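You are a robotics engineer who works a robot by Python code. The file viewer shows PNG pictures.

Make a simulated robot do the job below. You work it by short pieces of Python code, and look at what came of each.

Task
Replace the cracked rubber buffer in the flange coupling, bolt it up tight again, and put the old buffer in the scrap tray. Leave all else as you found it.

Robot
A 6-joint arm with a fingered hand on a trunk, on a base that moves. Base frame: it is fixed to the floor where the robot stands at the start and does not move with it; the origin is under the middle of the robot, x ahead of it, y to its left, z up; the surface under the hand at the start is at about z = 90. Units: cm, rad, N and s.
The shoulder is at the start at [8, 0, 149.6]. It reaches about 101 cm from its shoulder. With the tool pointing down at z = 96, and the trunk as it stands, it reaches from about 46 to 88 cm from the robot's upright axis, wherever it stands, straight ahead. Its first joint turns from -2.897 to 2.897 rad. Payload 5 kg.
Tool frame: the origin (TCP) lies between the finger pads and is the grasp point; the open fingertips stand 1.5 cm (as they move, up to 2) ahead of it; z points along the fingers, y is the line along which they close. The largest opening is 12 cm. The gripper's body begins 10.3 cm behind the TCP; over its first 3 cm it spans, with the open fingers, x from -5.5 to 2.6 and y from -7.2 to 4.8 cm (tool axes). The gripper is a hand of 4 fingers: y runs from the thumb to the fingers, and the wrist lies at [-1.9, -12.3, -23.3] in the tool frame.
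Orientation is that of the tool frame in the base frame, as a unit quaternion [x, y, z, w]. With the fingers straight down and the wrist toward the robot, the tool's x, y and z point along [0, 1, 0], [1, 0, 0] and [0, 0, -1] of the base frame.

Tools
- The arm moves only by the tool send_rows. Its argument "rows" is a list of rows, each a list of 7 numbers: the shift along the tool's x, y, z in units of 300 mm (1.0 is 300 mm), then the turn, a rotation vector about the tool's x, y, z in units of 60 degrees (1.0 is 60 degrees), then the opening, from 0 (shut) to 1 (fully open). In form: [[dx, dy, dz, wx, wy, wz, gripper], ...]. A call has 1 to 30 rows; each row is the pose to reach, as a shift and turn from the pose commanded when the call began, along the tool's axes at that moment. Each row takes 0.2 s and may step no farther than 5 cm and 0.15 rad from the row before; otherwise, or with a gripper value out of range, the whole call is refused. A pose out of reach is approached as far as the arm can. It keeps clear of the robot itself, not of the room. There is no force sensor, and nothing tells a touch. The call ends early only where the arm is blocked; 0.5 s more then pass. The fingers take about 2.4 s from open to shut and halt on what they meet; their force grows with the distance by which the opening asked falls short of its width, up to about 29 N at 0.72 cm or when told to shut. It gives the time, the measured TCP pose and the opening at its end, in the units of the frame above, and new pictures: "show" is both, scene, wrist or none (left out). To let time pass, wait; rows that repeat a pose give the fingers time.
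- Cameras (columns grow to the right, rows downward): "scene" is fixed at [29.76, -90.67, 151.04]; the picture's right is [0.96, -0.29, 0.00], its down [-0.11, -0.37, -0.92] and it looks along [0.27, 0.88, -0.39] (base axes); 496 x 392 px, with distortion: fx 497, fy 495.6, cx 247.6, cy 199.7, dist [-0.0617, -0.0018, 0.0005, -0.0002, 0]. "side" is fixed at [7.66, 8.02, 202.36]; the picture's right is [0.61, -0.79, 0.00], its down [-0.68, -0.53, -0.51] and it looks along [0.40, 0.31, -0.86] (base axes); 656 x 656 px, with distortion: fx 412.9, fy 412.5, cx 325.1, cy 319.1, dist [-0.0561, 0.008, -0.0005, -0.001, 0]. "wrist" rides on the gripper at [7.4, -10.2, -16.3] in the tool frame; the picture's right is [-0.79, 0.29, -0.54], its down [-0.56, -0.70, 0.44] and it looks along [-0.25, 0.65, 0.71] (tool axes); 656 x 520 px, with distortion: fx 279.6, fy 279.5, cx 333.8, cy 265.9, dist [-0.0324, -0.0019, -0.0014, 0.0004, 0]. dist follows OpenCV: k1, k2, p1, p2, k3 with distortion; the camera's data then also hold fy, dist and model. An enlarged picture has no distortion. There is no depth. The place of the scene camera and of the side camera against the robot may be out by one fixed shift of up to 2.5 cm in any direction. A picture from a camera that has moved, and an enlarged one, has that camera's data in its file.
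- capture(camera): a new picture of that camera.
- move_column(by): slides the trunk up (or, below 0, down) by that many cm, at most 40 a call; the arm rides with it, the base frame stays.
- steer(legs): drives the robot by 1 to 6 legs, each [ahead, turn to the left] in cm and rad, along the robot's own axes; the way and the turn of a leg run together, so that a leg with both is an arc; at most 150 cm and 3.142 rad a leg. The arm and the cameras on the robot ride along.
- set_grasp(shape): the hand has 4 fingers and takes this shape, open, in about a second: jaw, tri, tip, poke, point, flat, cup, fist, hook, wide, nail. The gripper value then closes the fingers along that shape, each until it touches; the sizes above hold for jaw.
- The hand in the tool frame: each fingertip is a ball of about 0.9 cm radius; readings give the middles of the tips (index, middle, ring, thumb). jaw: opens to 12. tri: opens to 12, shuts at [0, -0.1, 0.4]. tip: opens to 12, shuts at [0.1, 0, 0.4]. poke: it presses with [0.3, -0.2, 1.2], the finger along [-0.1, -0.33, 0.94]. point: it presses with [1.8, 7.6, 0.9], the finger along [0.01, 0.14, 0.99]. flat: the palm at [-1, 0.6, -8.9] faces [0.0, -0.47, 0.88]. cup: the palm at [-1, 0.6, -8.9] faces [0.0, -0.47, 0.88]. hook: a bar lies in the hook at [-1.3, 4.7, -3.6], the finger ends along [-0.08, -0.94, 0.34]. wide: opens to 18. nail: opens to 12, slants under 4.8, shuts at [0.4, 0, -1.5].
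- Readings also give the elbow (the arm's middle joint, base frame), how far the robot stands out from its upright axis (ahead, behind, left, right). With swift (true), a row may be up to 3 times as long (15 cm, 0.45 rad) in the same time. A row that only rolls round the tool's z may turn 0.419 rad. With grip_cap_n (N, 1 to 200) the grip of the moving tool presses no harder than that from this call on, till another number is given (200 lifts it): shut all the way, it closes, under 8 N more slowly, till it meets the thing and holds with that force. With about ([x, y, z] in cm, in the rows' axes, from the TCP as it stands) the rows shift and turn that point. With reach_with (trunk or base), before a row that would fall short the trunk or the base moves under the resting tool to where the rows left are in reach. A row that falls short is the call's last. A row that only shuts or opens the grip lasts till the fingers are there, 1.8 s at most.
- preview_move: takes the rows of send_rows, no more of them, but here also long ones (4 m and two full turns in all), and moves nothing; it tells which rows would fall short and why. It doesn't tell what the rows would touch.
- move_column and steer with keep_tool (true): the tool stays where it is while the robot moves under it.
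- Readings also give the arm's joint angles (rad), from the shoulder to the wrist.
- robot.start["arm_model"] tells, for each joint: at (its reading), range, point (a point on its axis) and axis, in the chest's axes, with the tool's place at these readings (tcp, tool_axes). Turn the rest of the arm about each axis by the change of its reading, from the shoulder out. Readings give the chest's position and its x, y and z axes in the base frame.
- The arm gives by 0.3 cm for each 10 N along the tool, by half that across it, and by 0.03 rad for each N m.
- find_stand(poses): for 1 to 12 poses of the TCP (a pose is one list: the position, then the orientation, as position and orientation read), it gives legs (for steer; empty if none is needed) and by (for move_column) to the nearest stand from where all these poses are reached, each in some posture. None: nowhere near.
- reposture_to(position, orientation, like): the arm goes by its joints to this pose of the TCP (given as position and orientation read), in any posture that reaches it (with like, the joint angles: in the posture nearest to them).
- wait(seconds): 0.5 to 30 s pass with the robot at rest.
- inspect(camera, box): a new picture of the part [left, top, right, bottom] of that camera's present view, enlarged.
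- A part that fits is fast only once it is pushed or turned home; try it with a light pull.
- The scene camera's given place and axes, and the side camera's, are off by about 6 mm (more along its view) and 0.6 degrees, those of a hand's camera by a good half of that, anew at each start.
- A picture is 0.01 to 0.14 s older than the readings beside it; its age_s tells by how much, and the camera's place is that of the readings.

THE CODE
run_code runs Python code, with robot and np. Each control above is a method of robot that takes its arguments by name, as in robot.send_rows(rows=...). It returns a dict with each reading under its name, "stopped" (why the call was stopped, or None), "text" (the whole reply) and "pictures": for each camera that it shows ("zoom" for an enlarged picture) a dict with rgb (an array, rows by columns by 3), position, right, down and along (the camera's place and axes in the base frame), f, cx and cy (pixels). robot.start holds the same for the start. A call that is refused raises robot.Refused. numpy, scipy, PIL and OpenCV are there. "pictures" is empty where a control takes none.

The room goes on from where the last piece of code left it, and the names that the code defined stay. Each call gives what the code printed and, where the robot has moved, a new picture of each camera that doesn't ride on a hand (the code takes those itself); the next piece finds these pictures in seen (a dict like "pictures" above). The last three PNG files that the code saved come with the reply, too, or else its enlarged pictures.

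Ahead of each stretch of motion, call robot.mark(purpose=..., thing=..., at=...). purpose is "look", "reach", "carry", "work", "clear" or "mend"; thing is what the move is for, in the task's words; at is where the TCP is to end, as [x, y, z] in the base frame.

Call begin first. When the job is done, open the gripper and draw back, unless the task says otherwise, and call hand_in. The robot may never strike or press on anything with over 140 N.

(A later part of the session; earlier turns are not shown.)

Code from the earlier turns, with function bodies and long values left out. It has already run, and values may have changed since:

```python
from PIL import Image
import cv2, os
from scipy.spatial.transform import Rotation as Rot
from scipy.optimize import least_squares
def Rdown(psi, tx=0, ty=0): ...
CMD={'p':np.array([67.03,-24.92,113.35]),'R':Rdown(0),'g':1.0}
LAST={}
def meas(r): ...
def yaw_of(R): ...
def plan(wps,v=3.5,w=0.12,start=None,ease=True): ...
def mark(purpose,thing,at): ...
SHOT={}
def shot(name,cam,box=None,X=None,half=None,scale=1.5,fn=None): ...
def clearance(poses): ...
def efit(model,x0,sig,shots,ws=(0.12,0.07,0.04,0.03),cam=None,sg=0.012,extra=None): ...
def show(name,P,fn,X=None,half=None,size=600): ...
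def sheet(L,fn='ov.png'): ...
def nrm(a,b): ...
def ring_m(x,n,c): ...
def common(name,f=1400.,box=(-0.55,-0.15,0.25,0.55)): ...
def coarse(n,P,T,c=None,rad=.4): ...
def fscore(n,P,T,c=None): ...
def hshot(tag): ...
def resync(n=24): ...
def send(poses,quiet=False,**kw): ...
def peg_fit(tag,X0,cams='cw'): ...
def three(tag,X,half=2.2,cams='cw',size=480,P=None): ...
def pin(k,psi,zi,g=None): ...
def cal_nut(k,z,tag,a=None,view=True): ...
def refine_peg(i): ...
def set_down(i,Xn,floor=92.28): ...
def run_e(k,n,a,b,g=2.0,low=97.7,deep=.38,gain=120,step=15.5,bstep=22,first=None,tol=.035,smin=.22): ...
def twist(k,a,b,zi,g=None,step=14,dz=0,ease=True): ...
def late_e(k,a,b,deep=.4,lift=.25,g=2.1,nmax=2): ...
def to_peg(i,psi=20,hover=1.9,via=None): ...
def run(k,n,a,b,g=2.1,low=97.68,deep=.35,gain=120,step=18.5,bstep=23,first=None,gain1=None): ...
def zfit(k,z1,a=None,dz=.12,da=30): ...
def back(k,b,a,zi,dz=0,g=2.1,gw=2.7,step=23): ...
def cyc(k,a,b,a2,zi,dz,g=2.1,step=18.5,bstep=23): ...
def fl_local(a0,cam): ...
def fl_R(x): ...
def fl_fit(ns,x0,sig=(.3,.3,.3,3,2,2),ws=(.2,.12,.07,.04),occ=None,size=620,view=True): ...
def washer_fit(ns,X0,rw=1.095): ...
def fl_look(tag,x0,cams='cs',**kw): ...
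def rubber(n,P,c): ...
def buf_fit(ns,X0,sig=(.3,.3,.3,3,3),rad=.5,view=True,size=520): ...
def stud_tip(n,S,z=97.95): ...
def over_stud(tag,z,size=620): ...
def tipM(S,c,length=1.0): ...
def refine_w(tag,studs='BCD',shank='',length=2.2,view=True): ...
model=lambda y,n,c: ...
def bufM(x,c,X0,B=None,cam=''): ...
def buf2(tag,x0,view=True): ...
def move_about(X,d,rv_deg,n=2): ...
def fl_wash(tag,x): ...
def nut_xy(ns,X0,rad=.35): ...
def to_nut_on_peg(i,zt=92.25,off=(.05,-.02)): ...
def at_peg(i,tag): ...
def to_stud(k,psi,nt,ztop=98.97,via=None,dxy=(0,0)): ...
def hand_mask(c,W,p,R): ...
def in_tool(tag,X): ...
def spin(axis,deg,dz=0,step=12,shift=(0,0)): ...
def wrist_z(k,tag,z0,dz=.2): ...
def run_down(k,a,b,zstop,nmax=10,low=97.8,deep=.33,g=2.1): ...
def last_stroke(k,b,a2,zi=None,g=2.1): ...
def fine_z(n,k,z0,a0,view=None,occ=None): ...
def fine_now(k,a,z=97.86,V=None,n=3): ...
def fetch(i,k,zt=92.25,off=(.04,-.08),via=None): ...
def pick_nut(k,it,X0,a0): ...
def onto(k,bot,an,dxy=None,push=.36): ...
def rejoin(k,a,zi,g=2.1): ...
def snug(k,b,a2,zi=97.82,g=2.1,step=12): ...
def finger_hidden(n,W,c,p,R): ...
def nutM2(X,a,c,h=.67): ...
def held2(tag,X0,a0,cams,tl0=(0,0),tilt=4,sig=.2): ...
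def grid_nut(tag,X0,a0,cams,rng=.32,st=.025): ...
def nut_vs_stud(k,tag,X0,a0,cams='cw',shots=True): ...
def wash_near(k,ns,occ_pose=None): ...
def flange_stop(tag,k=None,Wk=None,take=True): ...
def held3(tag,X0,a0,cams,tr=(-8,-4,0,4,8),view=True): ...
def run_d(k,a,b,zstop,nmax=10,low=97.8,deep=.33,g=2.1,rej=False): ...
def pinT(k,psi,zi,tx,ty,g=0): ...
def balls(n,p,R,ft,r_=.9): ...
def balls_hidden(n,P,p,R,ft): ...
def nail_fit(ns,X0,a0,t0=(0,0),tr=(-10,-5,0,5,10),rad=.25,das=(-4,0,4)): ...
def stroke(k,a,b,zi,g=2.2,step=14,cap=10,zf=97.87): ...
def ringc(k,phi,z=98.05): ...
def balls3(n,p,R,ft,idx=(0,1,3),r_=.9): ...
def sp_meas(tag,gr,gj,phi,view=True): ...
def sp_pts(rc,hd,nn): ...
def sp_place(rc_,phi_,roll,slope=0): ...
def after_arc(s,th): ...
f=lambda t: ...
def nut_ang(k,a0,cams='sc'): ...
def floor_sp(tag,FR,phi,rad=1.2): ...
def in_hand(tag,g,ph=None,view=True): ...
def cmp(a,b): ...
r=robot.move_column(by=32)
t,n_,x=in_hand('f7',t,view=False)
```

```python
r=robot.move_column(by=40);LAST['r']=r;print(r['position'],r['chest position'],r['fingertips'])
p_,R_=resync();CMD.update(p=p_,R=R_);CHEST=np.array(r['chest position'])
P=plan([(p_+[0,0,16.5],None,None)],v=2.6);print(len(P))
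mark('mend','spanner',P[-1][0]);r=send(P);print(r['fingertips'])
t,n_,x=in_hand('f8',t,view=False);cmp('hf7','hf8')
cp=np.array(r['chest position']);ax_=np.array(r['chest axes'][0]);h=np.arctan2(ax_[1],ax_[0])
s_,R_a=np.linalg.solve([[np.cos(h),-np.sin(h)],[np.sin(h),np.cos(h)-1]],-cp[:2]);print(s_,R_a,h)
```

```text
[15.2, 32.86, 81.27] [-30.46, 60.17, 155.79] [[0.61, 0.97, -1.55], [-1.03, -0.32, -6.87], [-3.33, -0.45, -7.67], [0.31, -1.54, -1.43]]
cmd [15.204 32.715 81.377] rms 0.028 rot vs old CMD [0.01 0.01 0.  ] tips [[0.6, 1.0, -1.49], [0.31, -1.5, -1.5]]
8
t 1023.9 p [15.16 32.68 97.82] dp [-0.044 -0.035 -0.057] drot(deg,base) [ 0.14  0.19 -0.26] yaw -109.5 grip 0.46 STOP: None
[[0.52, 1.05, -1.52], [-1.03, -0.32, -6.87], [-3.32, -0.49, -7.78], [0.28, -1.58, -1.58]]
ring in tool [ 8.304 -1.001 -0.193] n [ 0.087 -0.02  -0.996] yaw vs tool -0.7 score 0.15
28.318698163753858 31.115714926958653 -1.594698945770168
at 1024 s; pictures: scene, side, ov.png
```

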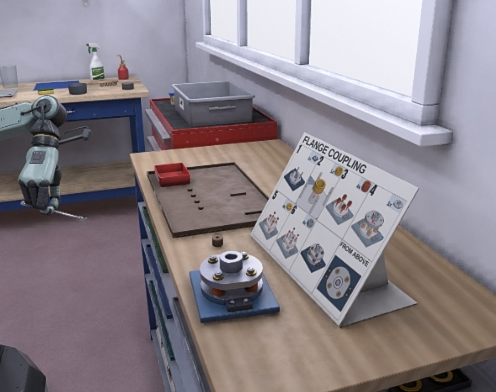

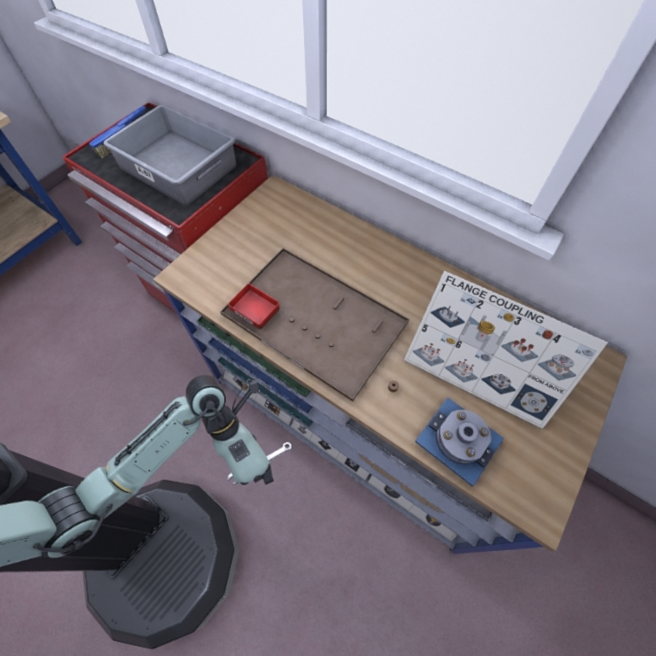

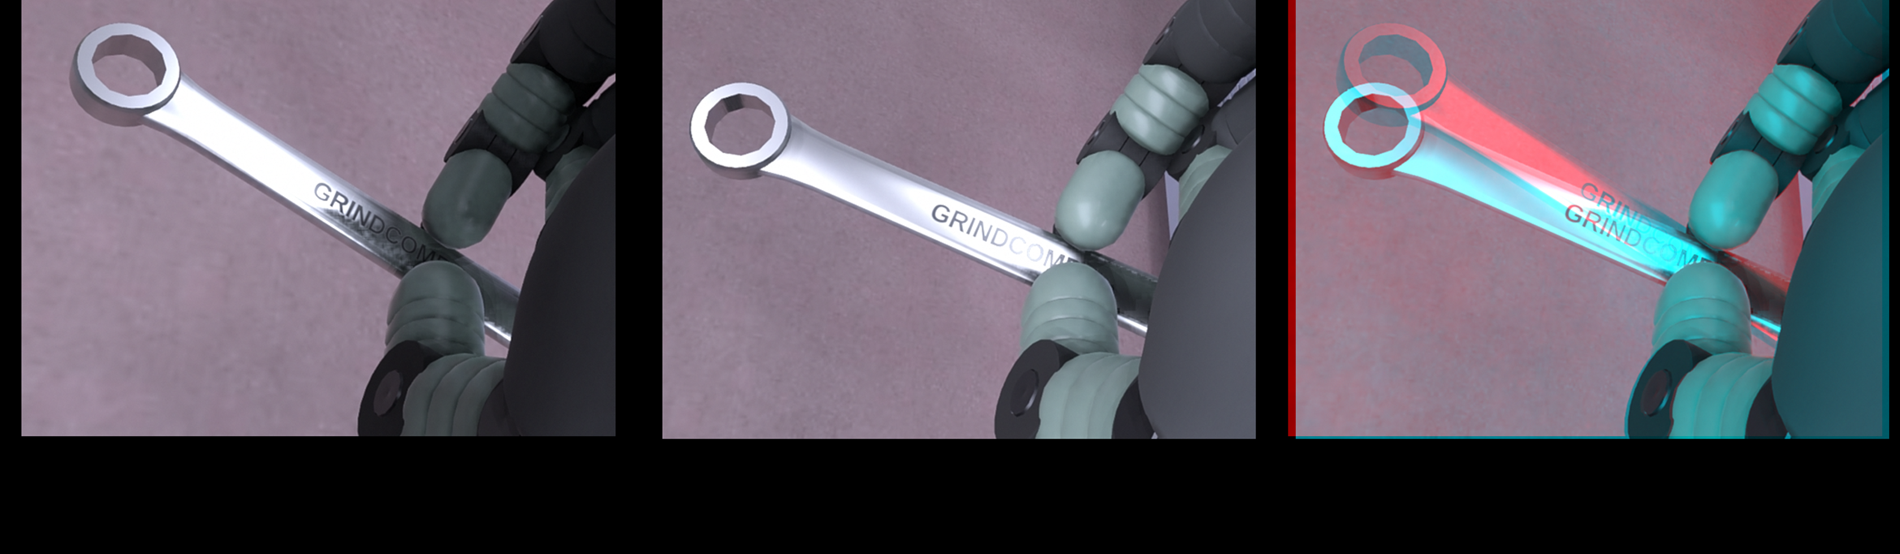

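```python
p,R=meas(LAST['r'])
V=three('f9',p+[0,0,.8],half=3.2,cams='cw',size=700);V+=three('f10',p+[0,0,.8],half=10,cams='c',size=700);sheet(V,'a.png')
t,n_,x=in_hand('f11',[8.2,-.7,1.0])
```

```text
ring in tool [ 8.221 -0.746  0.818] n [ 0.248 -0.28  -0.927] yaw vs tool 4.2 score 1.0
at 1024 s; pictures: ov.png
```

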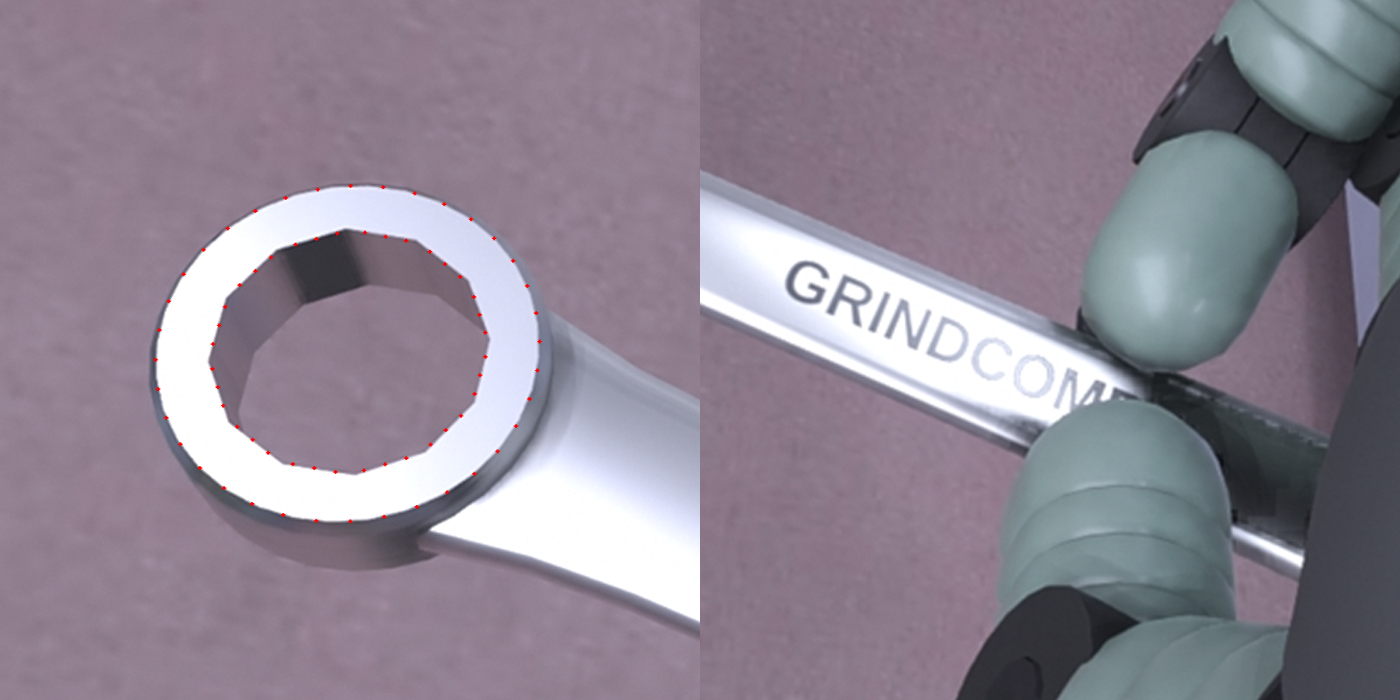

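View /tmp/a.png

```text
The path /tmp/a.png does not exist. Please provide a valid path.
```

```python
print(os.getcwd());Image.open('a.png').save('ov.png')
```

```text
/workdir/runs/start0
at 1024 s; pictures: none, as the robot has not moved
```

View /workdir/runs/start0/a.png

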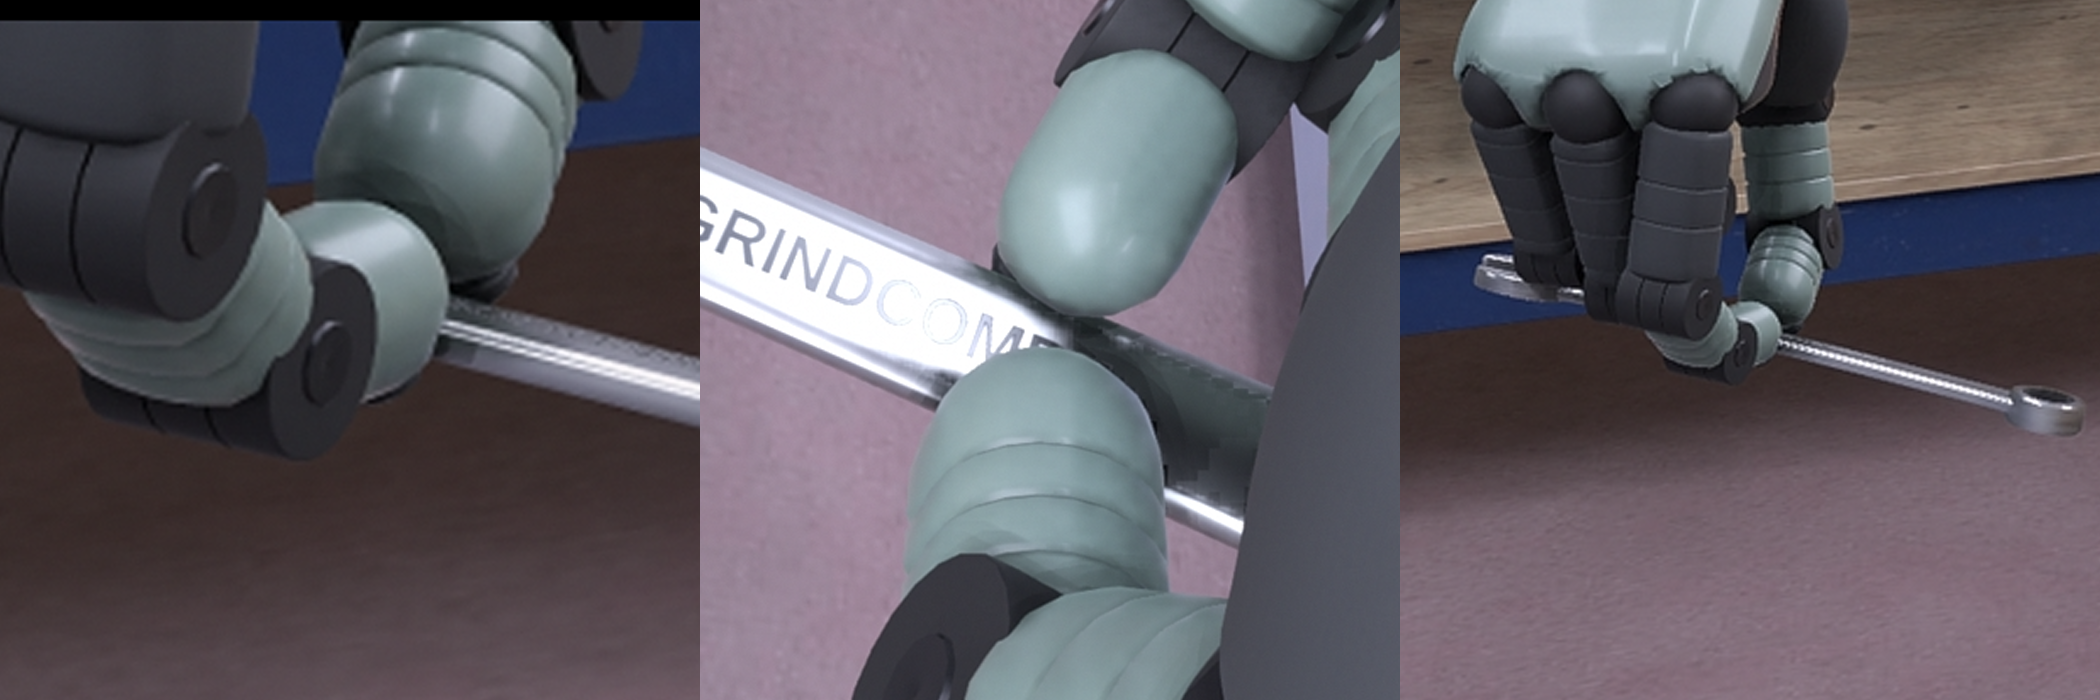

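```python
ps=CMD['p'].copy();y0=yaw_of(CMD['R'])
P=plan([((38,36,97.9),Rdown(-62),None),((47.5,37,96.3),Rdown(-30),None),((51,37,94.3),Rdown(-15),None)],v=[4.3,3.2,2],w=.14);print(len(P));clearance(P)
print([(p_.round(0).tolist(),round(yaw_of(R_))) for p_,R_,_ in P])
mark('mend','spanner',P[-1][0]);r=send(P);print(r['fingertips'])
t,n_,x=in_hand('f12',t,view=False);cmp('hf11','hf12')
```

```text
14
clear wrist/hand/cam [34.947 11.8   36.361] ik err 0.0083 q end [ 0.344  0.943  0.     0.208  0.1   -0.504 -0.153]
[([17.0, 33.0, 98.0], -106), ([21.0, 34.0, 98.0], -99), ([25.0, 34.0, 98.0], -91), ([29.0, 35.0, 98.0], -84), ([32.0, 35.0, 98.0], -76), ([36.0, 36.0, 98.0], -68), ([39.0, 36.0, 98.0], -61), ([41.0, 36.0, 98.0], -53), ([43.0, 37.0, 97.0], -45), ([46.0, 37.0, 97.0], -37), ([48.0, 37.0, 96.0], -30), ([49.0, 37.0, 95.0], -22), ([51.0, 37.0, 95.0], -17), ([51.0, 37.0, 94.0], -15)]
Traceback (most recent call last):
  File "code291", line 4, in <module>
    mark('mend','spanner',P[-1][0]);r=send(P);print(r['fingertips'])
                                      ~~~~^^^
  File "code121", line 40, in send
    if 'would fall short' in t: raise RuntimeError('not sent: '+t)
                                ^^^^^^^^^^^^^^^^^^^^^^^^^^^^^^^^^^
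RuntimeError: not sent: would fall short: row 11, 12, 13, 14 (row 11: the arm is stretched; short by 2.0 cm and 0.122 rad; the last pose is in reach with the trunk moved by -15.0 cm; with reach_with the robot looks for a place from which the rows are in reach)
fingertips at the last pose, as now bent (base frame): [[52.1, 37.2, 95.8], [50.4, 36.0, 101.2], [49.7, 33.9, 102.1], [49.5, 37.7, 95.9]]
at 1024 s; pictures: scene, side
```

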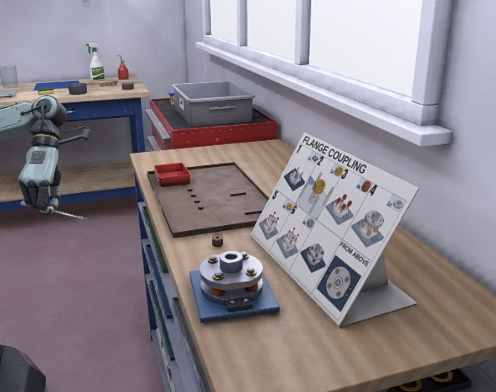

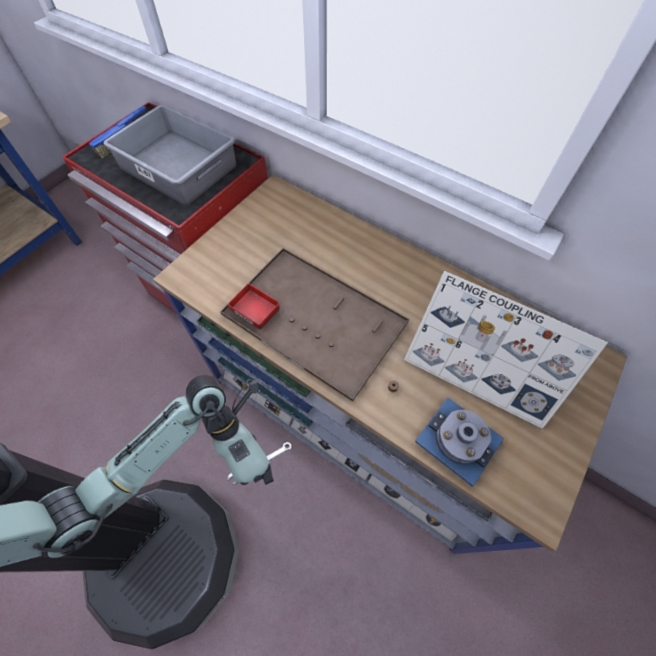

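```python
def pv(P):
    rows=[[float(x) for x in np.r_[CMD['R'].T@(p_-CMD['p'])/30,Rot.from_matrix(CMD['R'].T@R_).as_rotvec()/(np.pi/3),min(1,max(0,g_))]] for p_,R_,g_ in P[:30]]
    return robot.preview_move(rows=rows)['text'].split('\n')[0]
P=plan([((36,37.5,98.2),Rdown(-62),None),((46,40.5,97.5),Rdown(-30,-3),None),((50,41.5,95.6),Rdown(-13,-5),None)],v=[4.3,3.2,2],w=.14);print(len(P));clearance(P);tx_=pv(P);print(tx_)
if 'short' not in tx_:
    mark('mend','spanner',P[-1][0]);r=send(P);print(r['fingertips'])
    t,n_,x=in_hand('f12',t,view=False);cmp('hf11','hf12')
```

```text
14
clear wrist/hand/cam [38.522 16.425 41.385] ik err 0.0 q end [ 0.29   0.637  0.     0.822  0.064 -0.728 -0.095]
would fall short: row 12, 13, 14 (row 12: the arm is stretched; short by 0.5 cm and 0.017 rad; the last pose is in reach with the trunk moved by -5.0 cm; with reach_with the robot looks for a place from which the rows are in reach)
at 1024 s; pictures: scene, side
```

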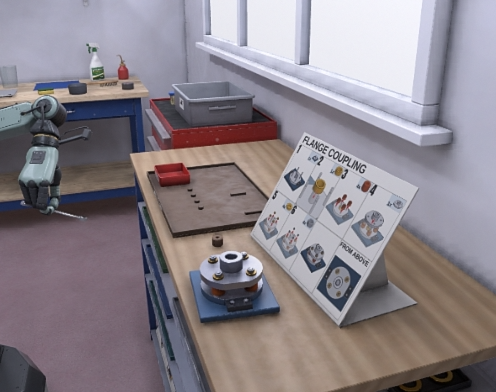

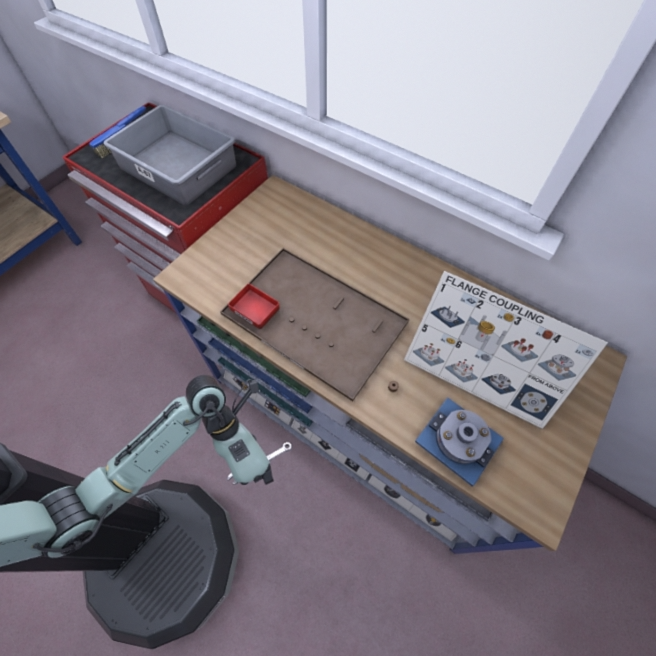

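```python
for zz,txx in((97.6,-6),(98.5,-8),(99,-10)):
    P=plan([((36,37.5,zz+.6),Rdown(-60),None),((46,40.5,zz+.3),Rdown(-28,txx*.7),None),((50,41.5,zz),Rdown(-13,txx),None)],v=[4.3,3.2,2],w=.14);tx_=pv(P);print(len(P),tx_)
    if 'short' not in tx_: break
if 'short' not in tx_:
    mark('mend','spanner',P[-1][0]);r=send(P);print(r['fingertips'])
    t,n_,x=in_hand('f12',t,view=False);cmp('hf11','hf12')
```

```text
14 would fall short: row 13, 14 (row 13: the arm is stretched; short by 0.5 cm and 0.035 rad; the last pose is in reach with the trunk moved by -5.0 cm; with reach_with the robot looks for a place from which the rows are in reach)
14 every row is in reach
t 1027.2 p [50.07 41.66 98.55] dp [0.07 0.16 0.05] drot(deg,base) [ 0.05  0.24 -0.18] yaw -13.2 grip 0.31 STOP: None
[[0.52, 1.11, -1.26], [-1.03, -0.32, -6.87], [-3.32, -0.49, -7.78], [0.3, -1.53, -1.66]]
ring in tool [ 8.186 -1.046  1.199] n [ 0.008  0.179 -0.984] yaw vs tool 3.3 score 0.42
at 1027 s; pictures: scene, side, ov.png
```

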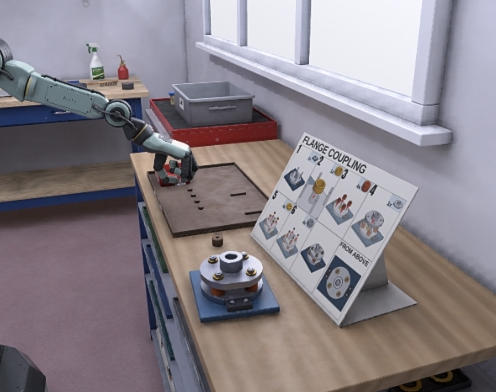

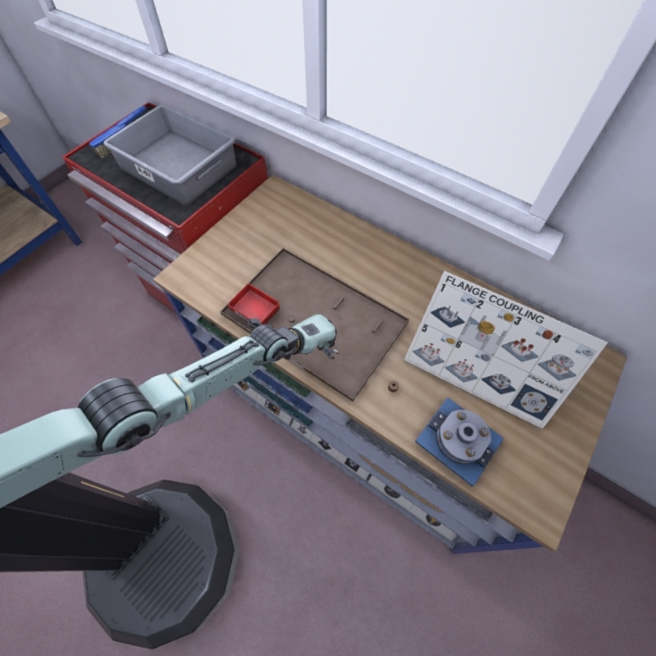

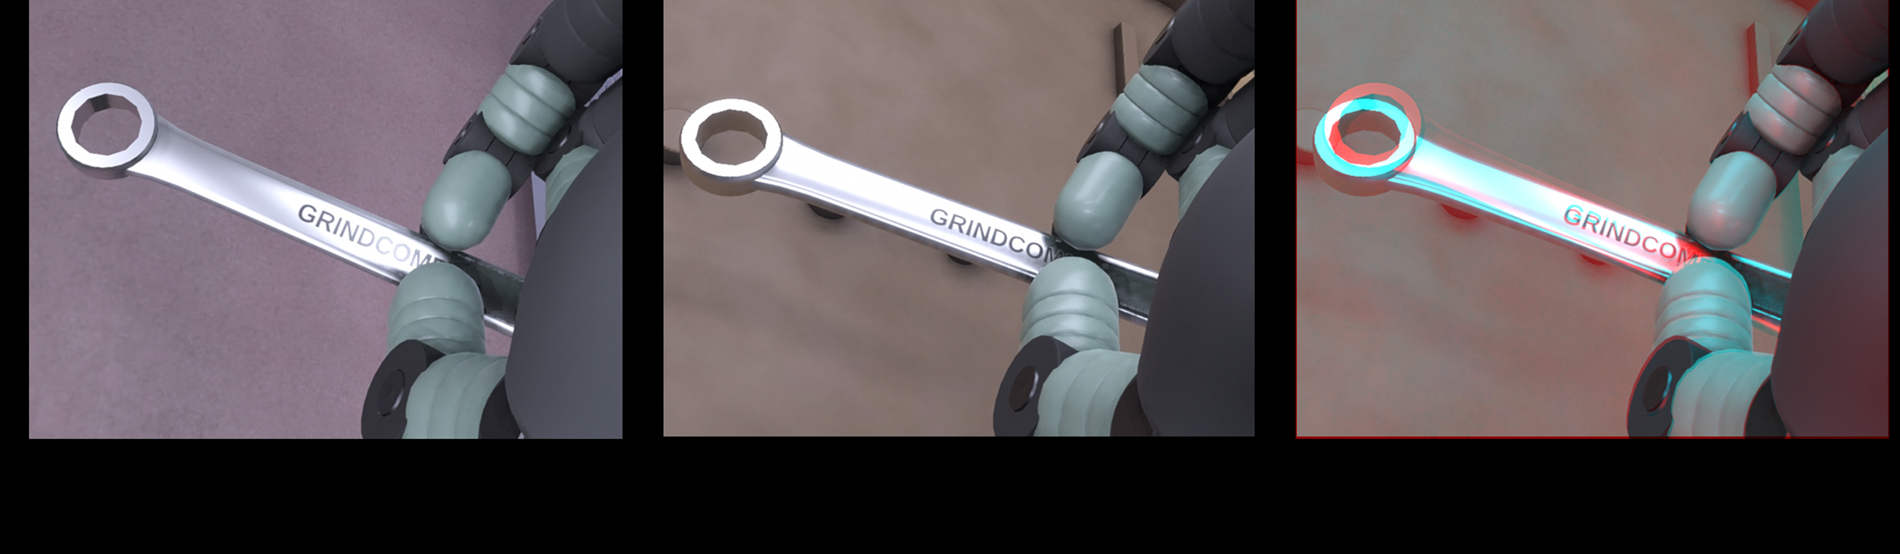

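```python
mark('mend','spanner',CMD['p']-[0,0,5.2])
r=robot.move_column(by=-5.2);LAST['r']=r;print(r['position'],r['fingertips'])
t,n_,x=in_hand('f13',t,view=False)
r=robot.steer(legs=[[float(s_),0],[float(-h*R_a),float(-h)]],keep_tool=True);LAST['r']=r;print(r['text'])
t,n_,x=in_hand('f14',t,view=False);cmp('hf13','hf14')
```

```text
[49.97, 41.52, 93.3] [[0.52, 1.11, -1.26], [-1.03, -0.32, -6.87], [-3.32, -0.49, -7.78], [0.3, -1.53, -1.66]]
ring in tool [ 8.422 -0.713  1.907] n [ 0.137  0.131 -0.982] yaw vs tool 4.5 score 0.47
time_s: 1031.9
position: [50.11, 41.84, 93.33]
orientation: [0.782, 0.619, 0.043, 0.054]
grip_width: 0.38
shape: nail
fingertips: [[0.51, 0.99, -1.32], [-1.03, -0.32, -6.87], [-3.32, -0.49, -7.78], [0.29, -1.6, -1.55]]
joint angles: [-1.672, 0.935, 0.0, 0.298, -0.443, -0.517, 0.614]
elbow: [3.87, 40.65, 129.67]
trunk travel left (down, up): [-78.5, 5.5]
robot x, y, heading: [-30.77, 46.71, -1.595]
stands out: [29.6, 29.6, 86.9, 33.8]
chest position: [-30.72, 46.18, 150.59]
chest axes: [[-0.0238, -0.9997, 0.0003], [0.9997, -0.0238, -0.0005], [0.0005, 0.0003, 1.0]]
cut short: leg 1
ring in tool [ 8.261 -0.413  2.223] n [ 0.024  0.008 -1.   ] yaw vs tool 1.4 score 0.48
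at 1032 s; pictures: scene, side, ov.png
```

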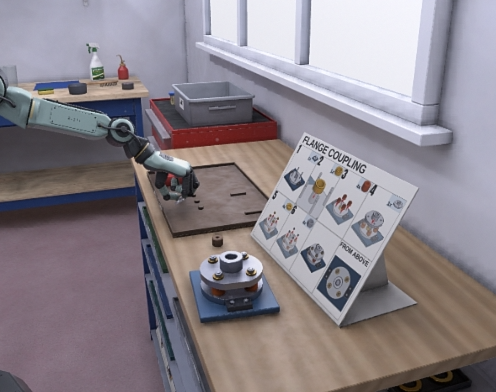

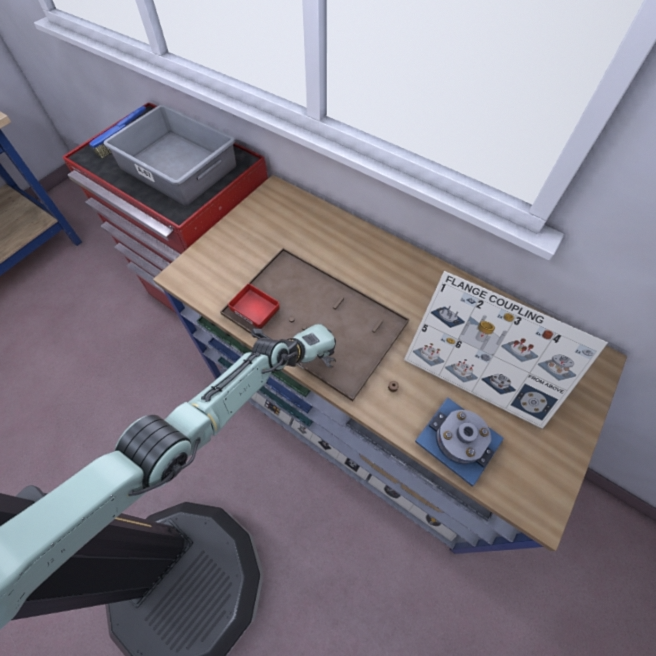

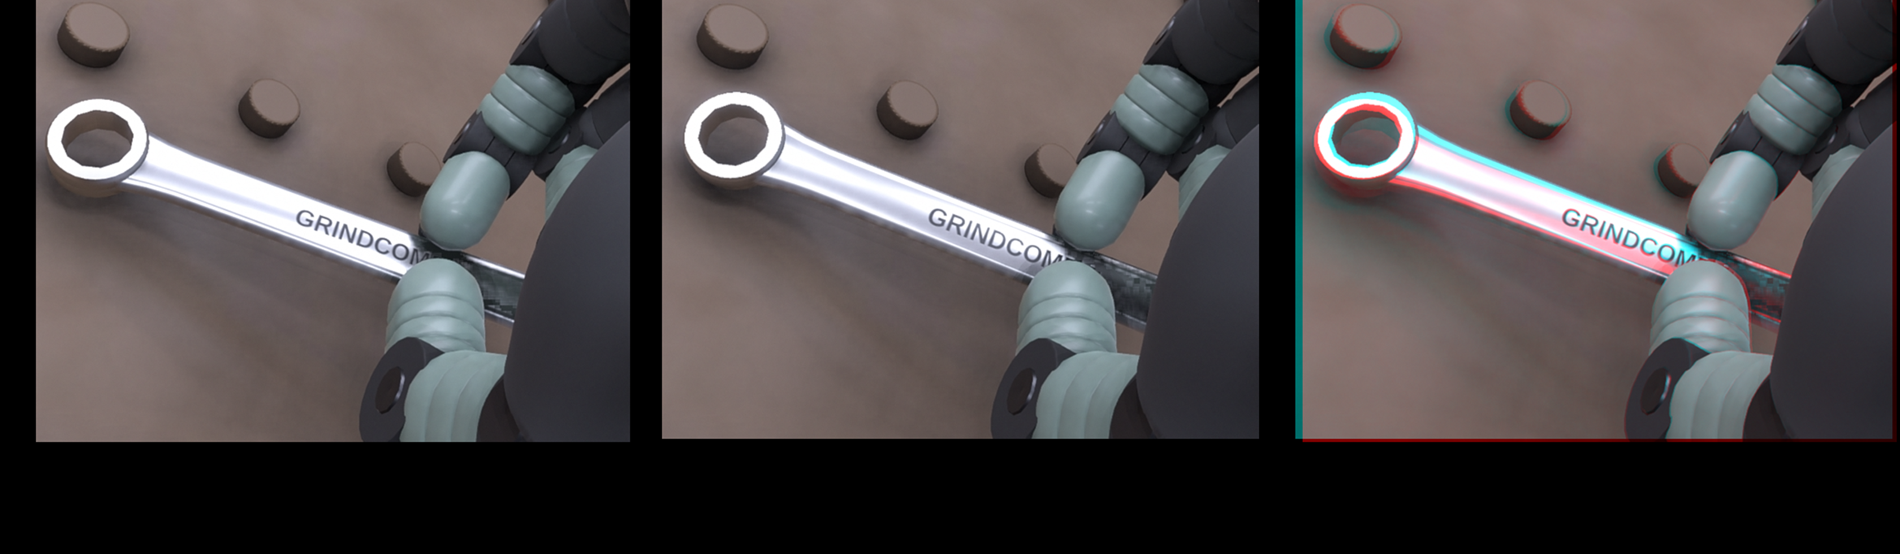

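```python
r=LAST['r'];cp=np.array(r['chest position']);ax_=np.array(r['chest axes'][0]);h=np.arctan2(ax_[1],ax_[0]);R1=6
def endp(v):
    h1,s=v;return cp[:2]+R1*np.array([np.sin(h1)-np.sin(h),np.cos(h)-np.cos(h1)])+s*np.array([np.cos(h1),np.sin(h1)])+R1*np.array([-np.sin(h1),np.cos(h1)-1])-[-.5,0]
h1,s_=least_squares(endp,[-1,45]).x;legs=[[float(R1*(h1-h)),float(h1-h)],[float(s_),0],[float(-R1*h1),float(-h1)]];print(legs)
r=robot.steer(legs=legs,keep_tool=True);LAST['r']=r;print(r['text'])
hshot('f15');cmp('hf14','hf15')
```

```text
[[3.407254742695384, 0.5678757904492306], [46.79388768676796, 0], [6.160339093278639, 1.0267231822131064]]
time_s: 1055.1
position: [50.27, 41.43, 93.16]
orientation: [0.783, 0.618, 0.044, 0.052]
grip_width: 0.4
shape: nail
fingertips: [[0.51, 0.99, -1.32], [-1.03, -0.32, -6.87], [-3.32, -0.49, -7.78], [0.31, -1.54, -1.61]]
joint angles: [-1.016, 0.34, 0.0, 1.375, -0.737, -1.443, 1.232]
elbow: [16.3, 14.32, 113.47]
trunk travel left (down, up): [-78.5, 5.5]
robot x, y, heading: [-0.56, -0.18, -0.014]
stands out: [56.5, 29.6, 54.4, 33.8]
chest position: [-0.82, -0.12, 150.69]
chest axes: [[0.9999, -0.0115, -0.0002], [0.0115, 0.9999, -0.0002], [0.0002, 0.0002, 1.0]]
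at 1055 s; pictures: scene, side, ov.png
```

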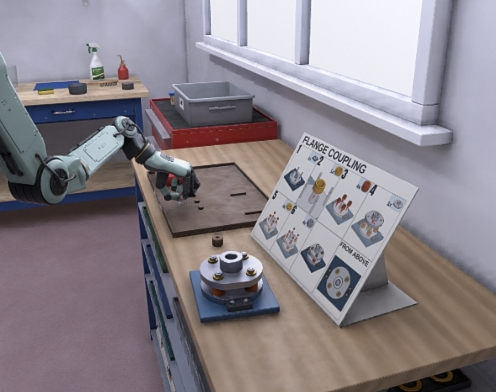

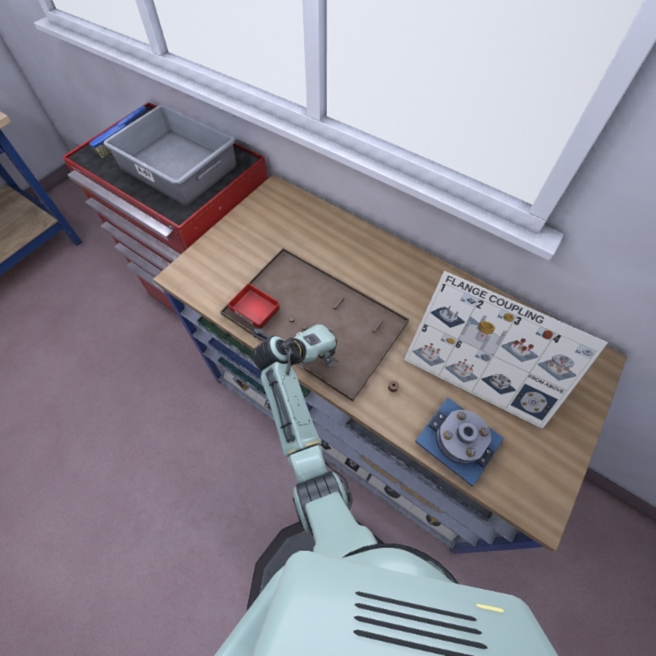

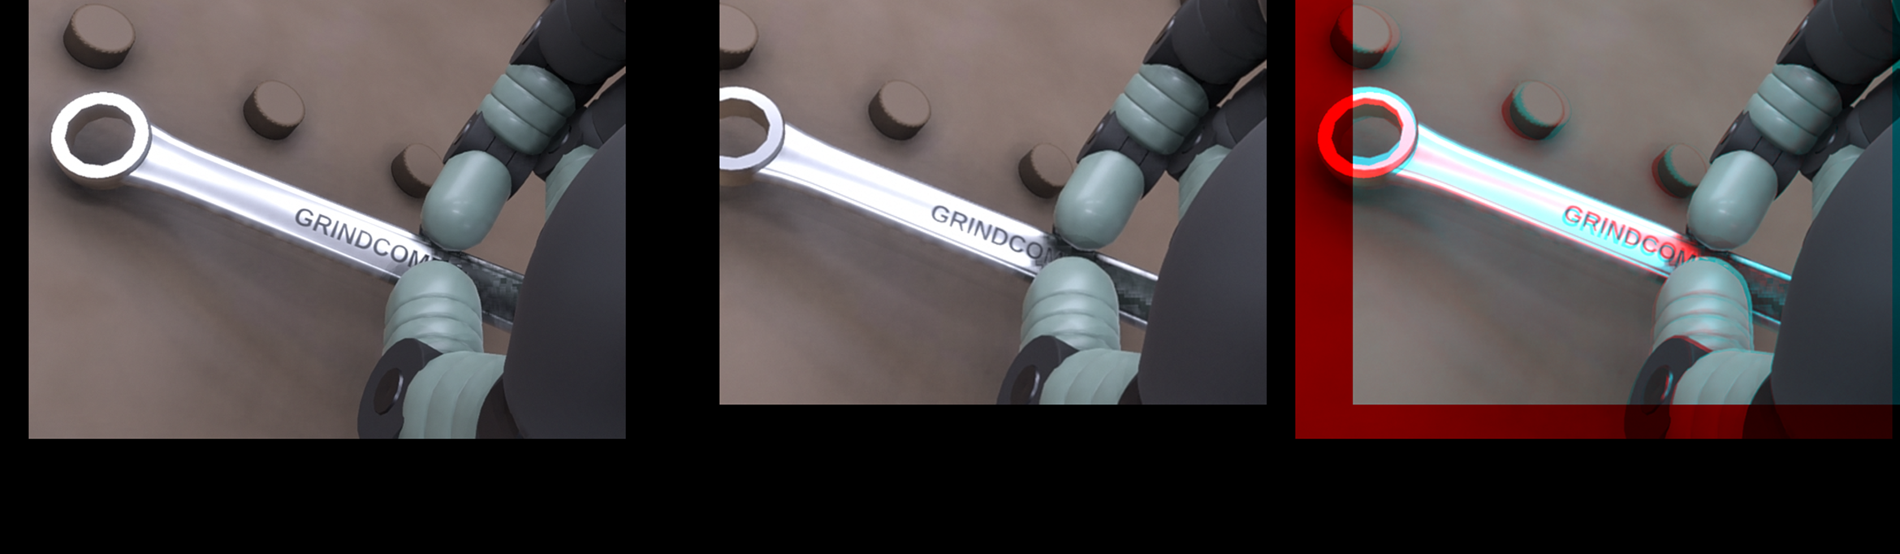

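```python
p_,R_=resync();CMD.update(p=p_,R=R_);CHEST=np.array([-.8,-.1,150.65])
def in_hand2(tag,g,nt,view=True,extra=''):
    p,R=meas(LAST['r']);X=p+R@np.array(g);shot('r'+tag,'wrist',X=X,half=3.2,fn='t');os.remove('t.png');out=[]
    for dn in([0,0,0],[0,.2,0],[0,-.2,0],[.15,0,0]):
        n0=R@(np.array(nt)+dn);x=np.r_[X,np.degrees(n0[:2]/n0[2]),yaw_of(R)+90,.746,1.023];d,sc=coarse('r'+tag,*ring_m(x,0,0),rad=.8);x[:3]+=d
        for _ in range(2): x,sd=efit(ring_m,x,[.5,.5,.5,8,8,8,.0005,.0005],['r'+tag],ws=(.15,.08,.04,.03))
        out.append((fscore('r'+tag,*ring_m(x,0,0)),x))
    sc,x=max(out,key=lambda t:t[0]);t=R.T@(x[:3]-p);n_=nrm(x[3],x[4]);n_=R.T@n_/np.linalg.norm(n_)
    print('ring',x[:3].round(2),'in tool',t.round(3),'n',n_.round(3),'score',sc,[o[0] for o in out]);return t,n_,x
t,n_,x=in_hand2('f16',[8.2,-.6,1.3],[.27,0,-.96])
p,R=meas(LAST['r']);rcT=t-.42*n_;gT=np.array([.4,-.27,-.85]);hdT=gT-rcT;hdT-=n_*(hdT@n_);hdT/=np.linalg.norm(hdT);nT=n_
print(rcT,hdT,'off-plane',(gT-rcT)@n_)
PS=sp_pts(p+R@rcT,R@hdT,R@nT);three('f16',p,half=6,cams='csw');sheet([show(k+'f16',PS,None,X=p+R@[1,0,0],half=8,size=660) for k in 'csw'])
```

```text
cmd [50.24  41.45  93.266] rms 0.029 rot vs old CMD [ 0.24  0.06 -0.45] tips [[0.5, 1.0, -1.4], [0.31, -1.5, -1.61]]
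ring [51.28 49.85 92.43] in tool [ 8.418 -1.063  0.631] n [ 0.214 -0.132 -0.968] score 1.0 [0.47, 0.5, 1.0, 0.48]
[ 8.328 -1.008  1.037] [-0.97   0.091 -0.227] off-plane 0.030815378047057054
at 1055 s; pictures: scene, side, ov.png
```

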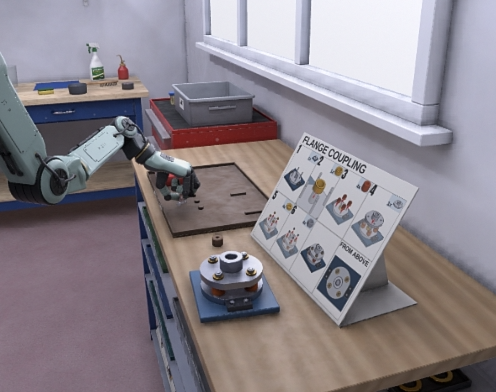

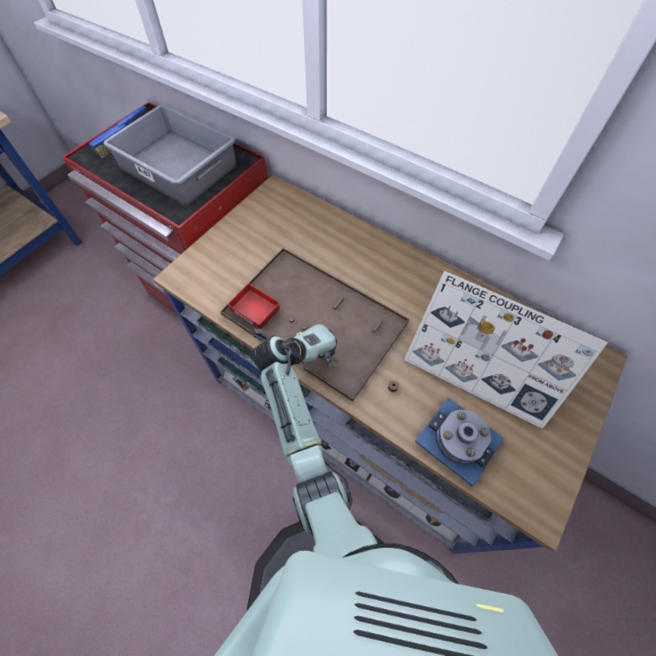

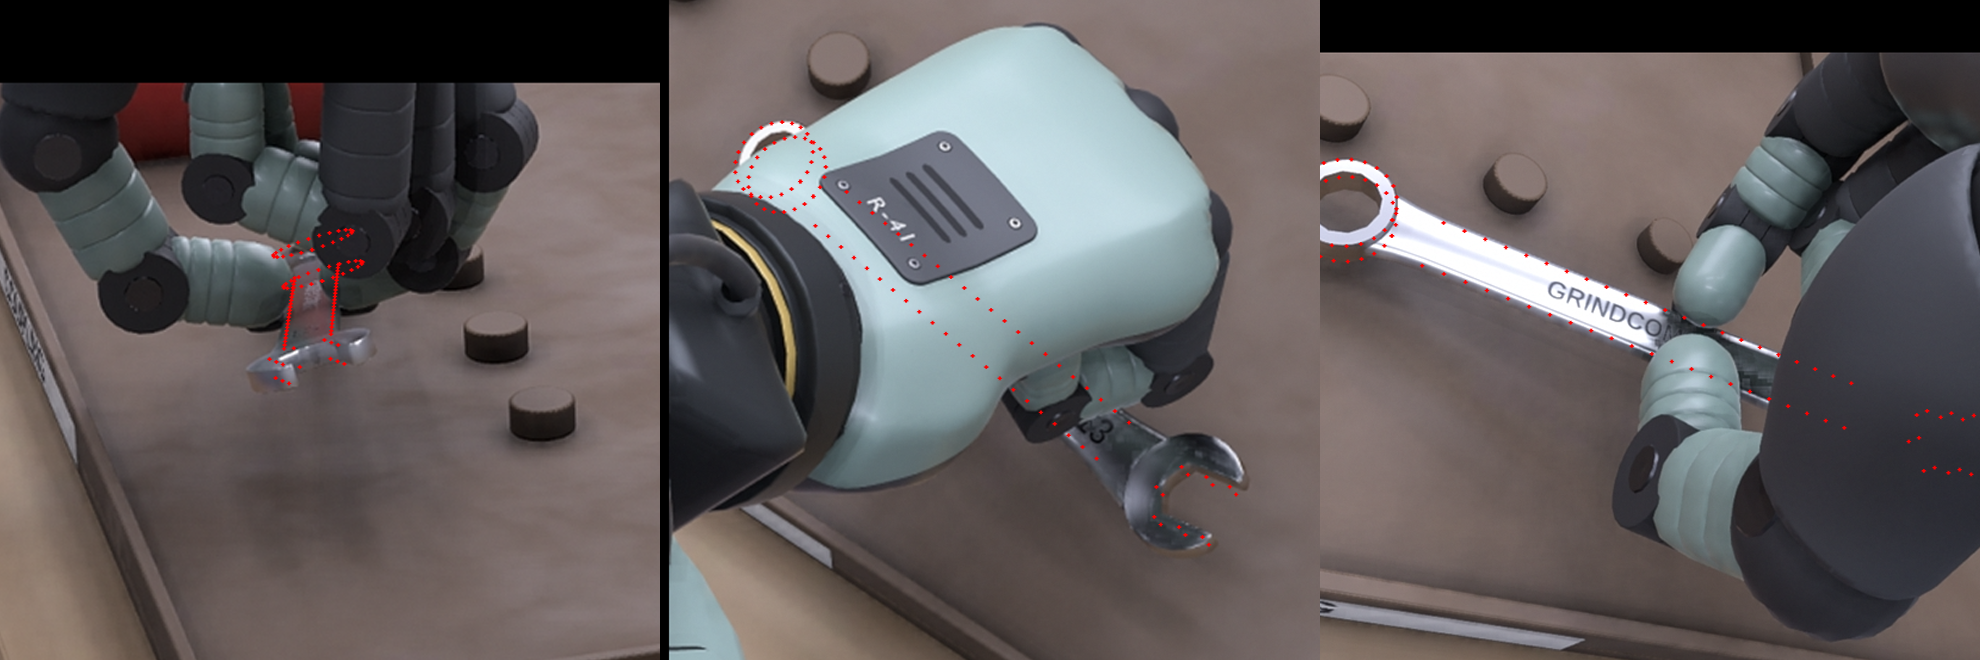

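```python
RC0=np.array([44.6,36.05,92.25]);pS,RS,h_,n_=sp_place(RC0,-45.5,0,slope=-.9);print(pS,RS[:,2],yaw_of(RS))
ps=CMD['p'].copy();Rn0=CMD['R'].copy();rv=Rot.from_matrix(RS@Rn0.T).as_rotvec();f=lambda t:Rot.from_rotvec(rv*t).as_matrix()@Rn0
P=plan([(ps*.7+pS*.3+[.5,0,1.1],f(.3),None),(pS+[.1,.5,1.7],f(.93),None),(pS+[0,0,.7],RS,None)],v=[2,2.4,1.1],w=.12);print(len(P),pv(P))
print([((p_+R_@rcT).round(1).tolist(),(p_+R_@(rcT+15.16*hdT)).round(1).tolist()) for p_,R_,_ in P[::2]])
mark('mend','spanner',pS);r=send(P);print(r['fingertips'])
t,n_,x=in_hand2('f17',t,nT)
p,R=meas(LAST['r']);rcT=t-.42*n_;hdT=gT-rcT;hdT-=n_*(hdT@n_);hdT/=np.linalg.norm(hdT);nT=n_;print('ring mid',p+R@rcT,'jaw',p+R@(rcT+15.16*hdT),'n',R@nT)
PS=sp_pts(p+R@rcT,R@hdT,R@nT);three('f17',p,half=6.5,cams='csw');sheet([show(k+'f17',PS,None,X=p+R@[1,0,0],half=9,size=660) for k in 'csw'])
```

```text
[50.569 30.157 91.205] [-0.247  0.096 -0.964] 39.373120455731026
10 every row is in reach
[([51.1, 49.2, 92.3], [49.3, 34.6, 95.8]), ([49.6, 46.5, 93.0], [51.3, 31.7, 95.9]), ([47.6, 42.7, 93.5], [53.0, 28.6, 95.4]), ([45.7, 38.5, 93.8], [54.5, 26.1, 94.4]), ([44.7, 36.3, 93.3], [55.2, 25.3, 93.2])]
t 1057.4 p [50.5  30.03 91.77] dp [-0.069 -0.127 -0.135] drot(deg,base) [ 0.32  0.28 -0.07] yaw 39.4 grip 0.4 STOP: None
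[[0.51, 0.99, -1.32], [-1.03, -0.32, -6.87], [-3.32, -0.49, -7.78], [0.31, -1.54, -1.61]]
ring [44.72 36.06 93.27] in tool [ 8.423 -0.835  0.626] n [ 0.221 -0.128 -0.967] score 1.0 [1.0, 1.0, 1.0, 1.0]
ring mid [44.717 36.068 92.853] jaw [55.027 24.956 92.598] n [ 0.015 -0.009  1.   ]
at 1057 s; pictures: scene, side, ov.png
```

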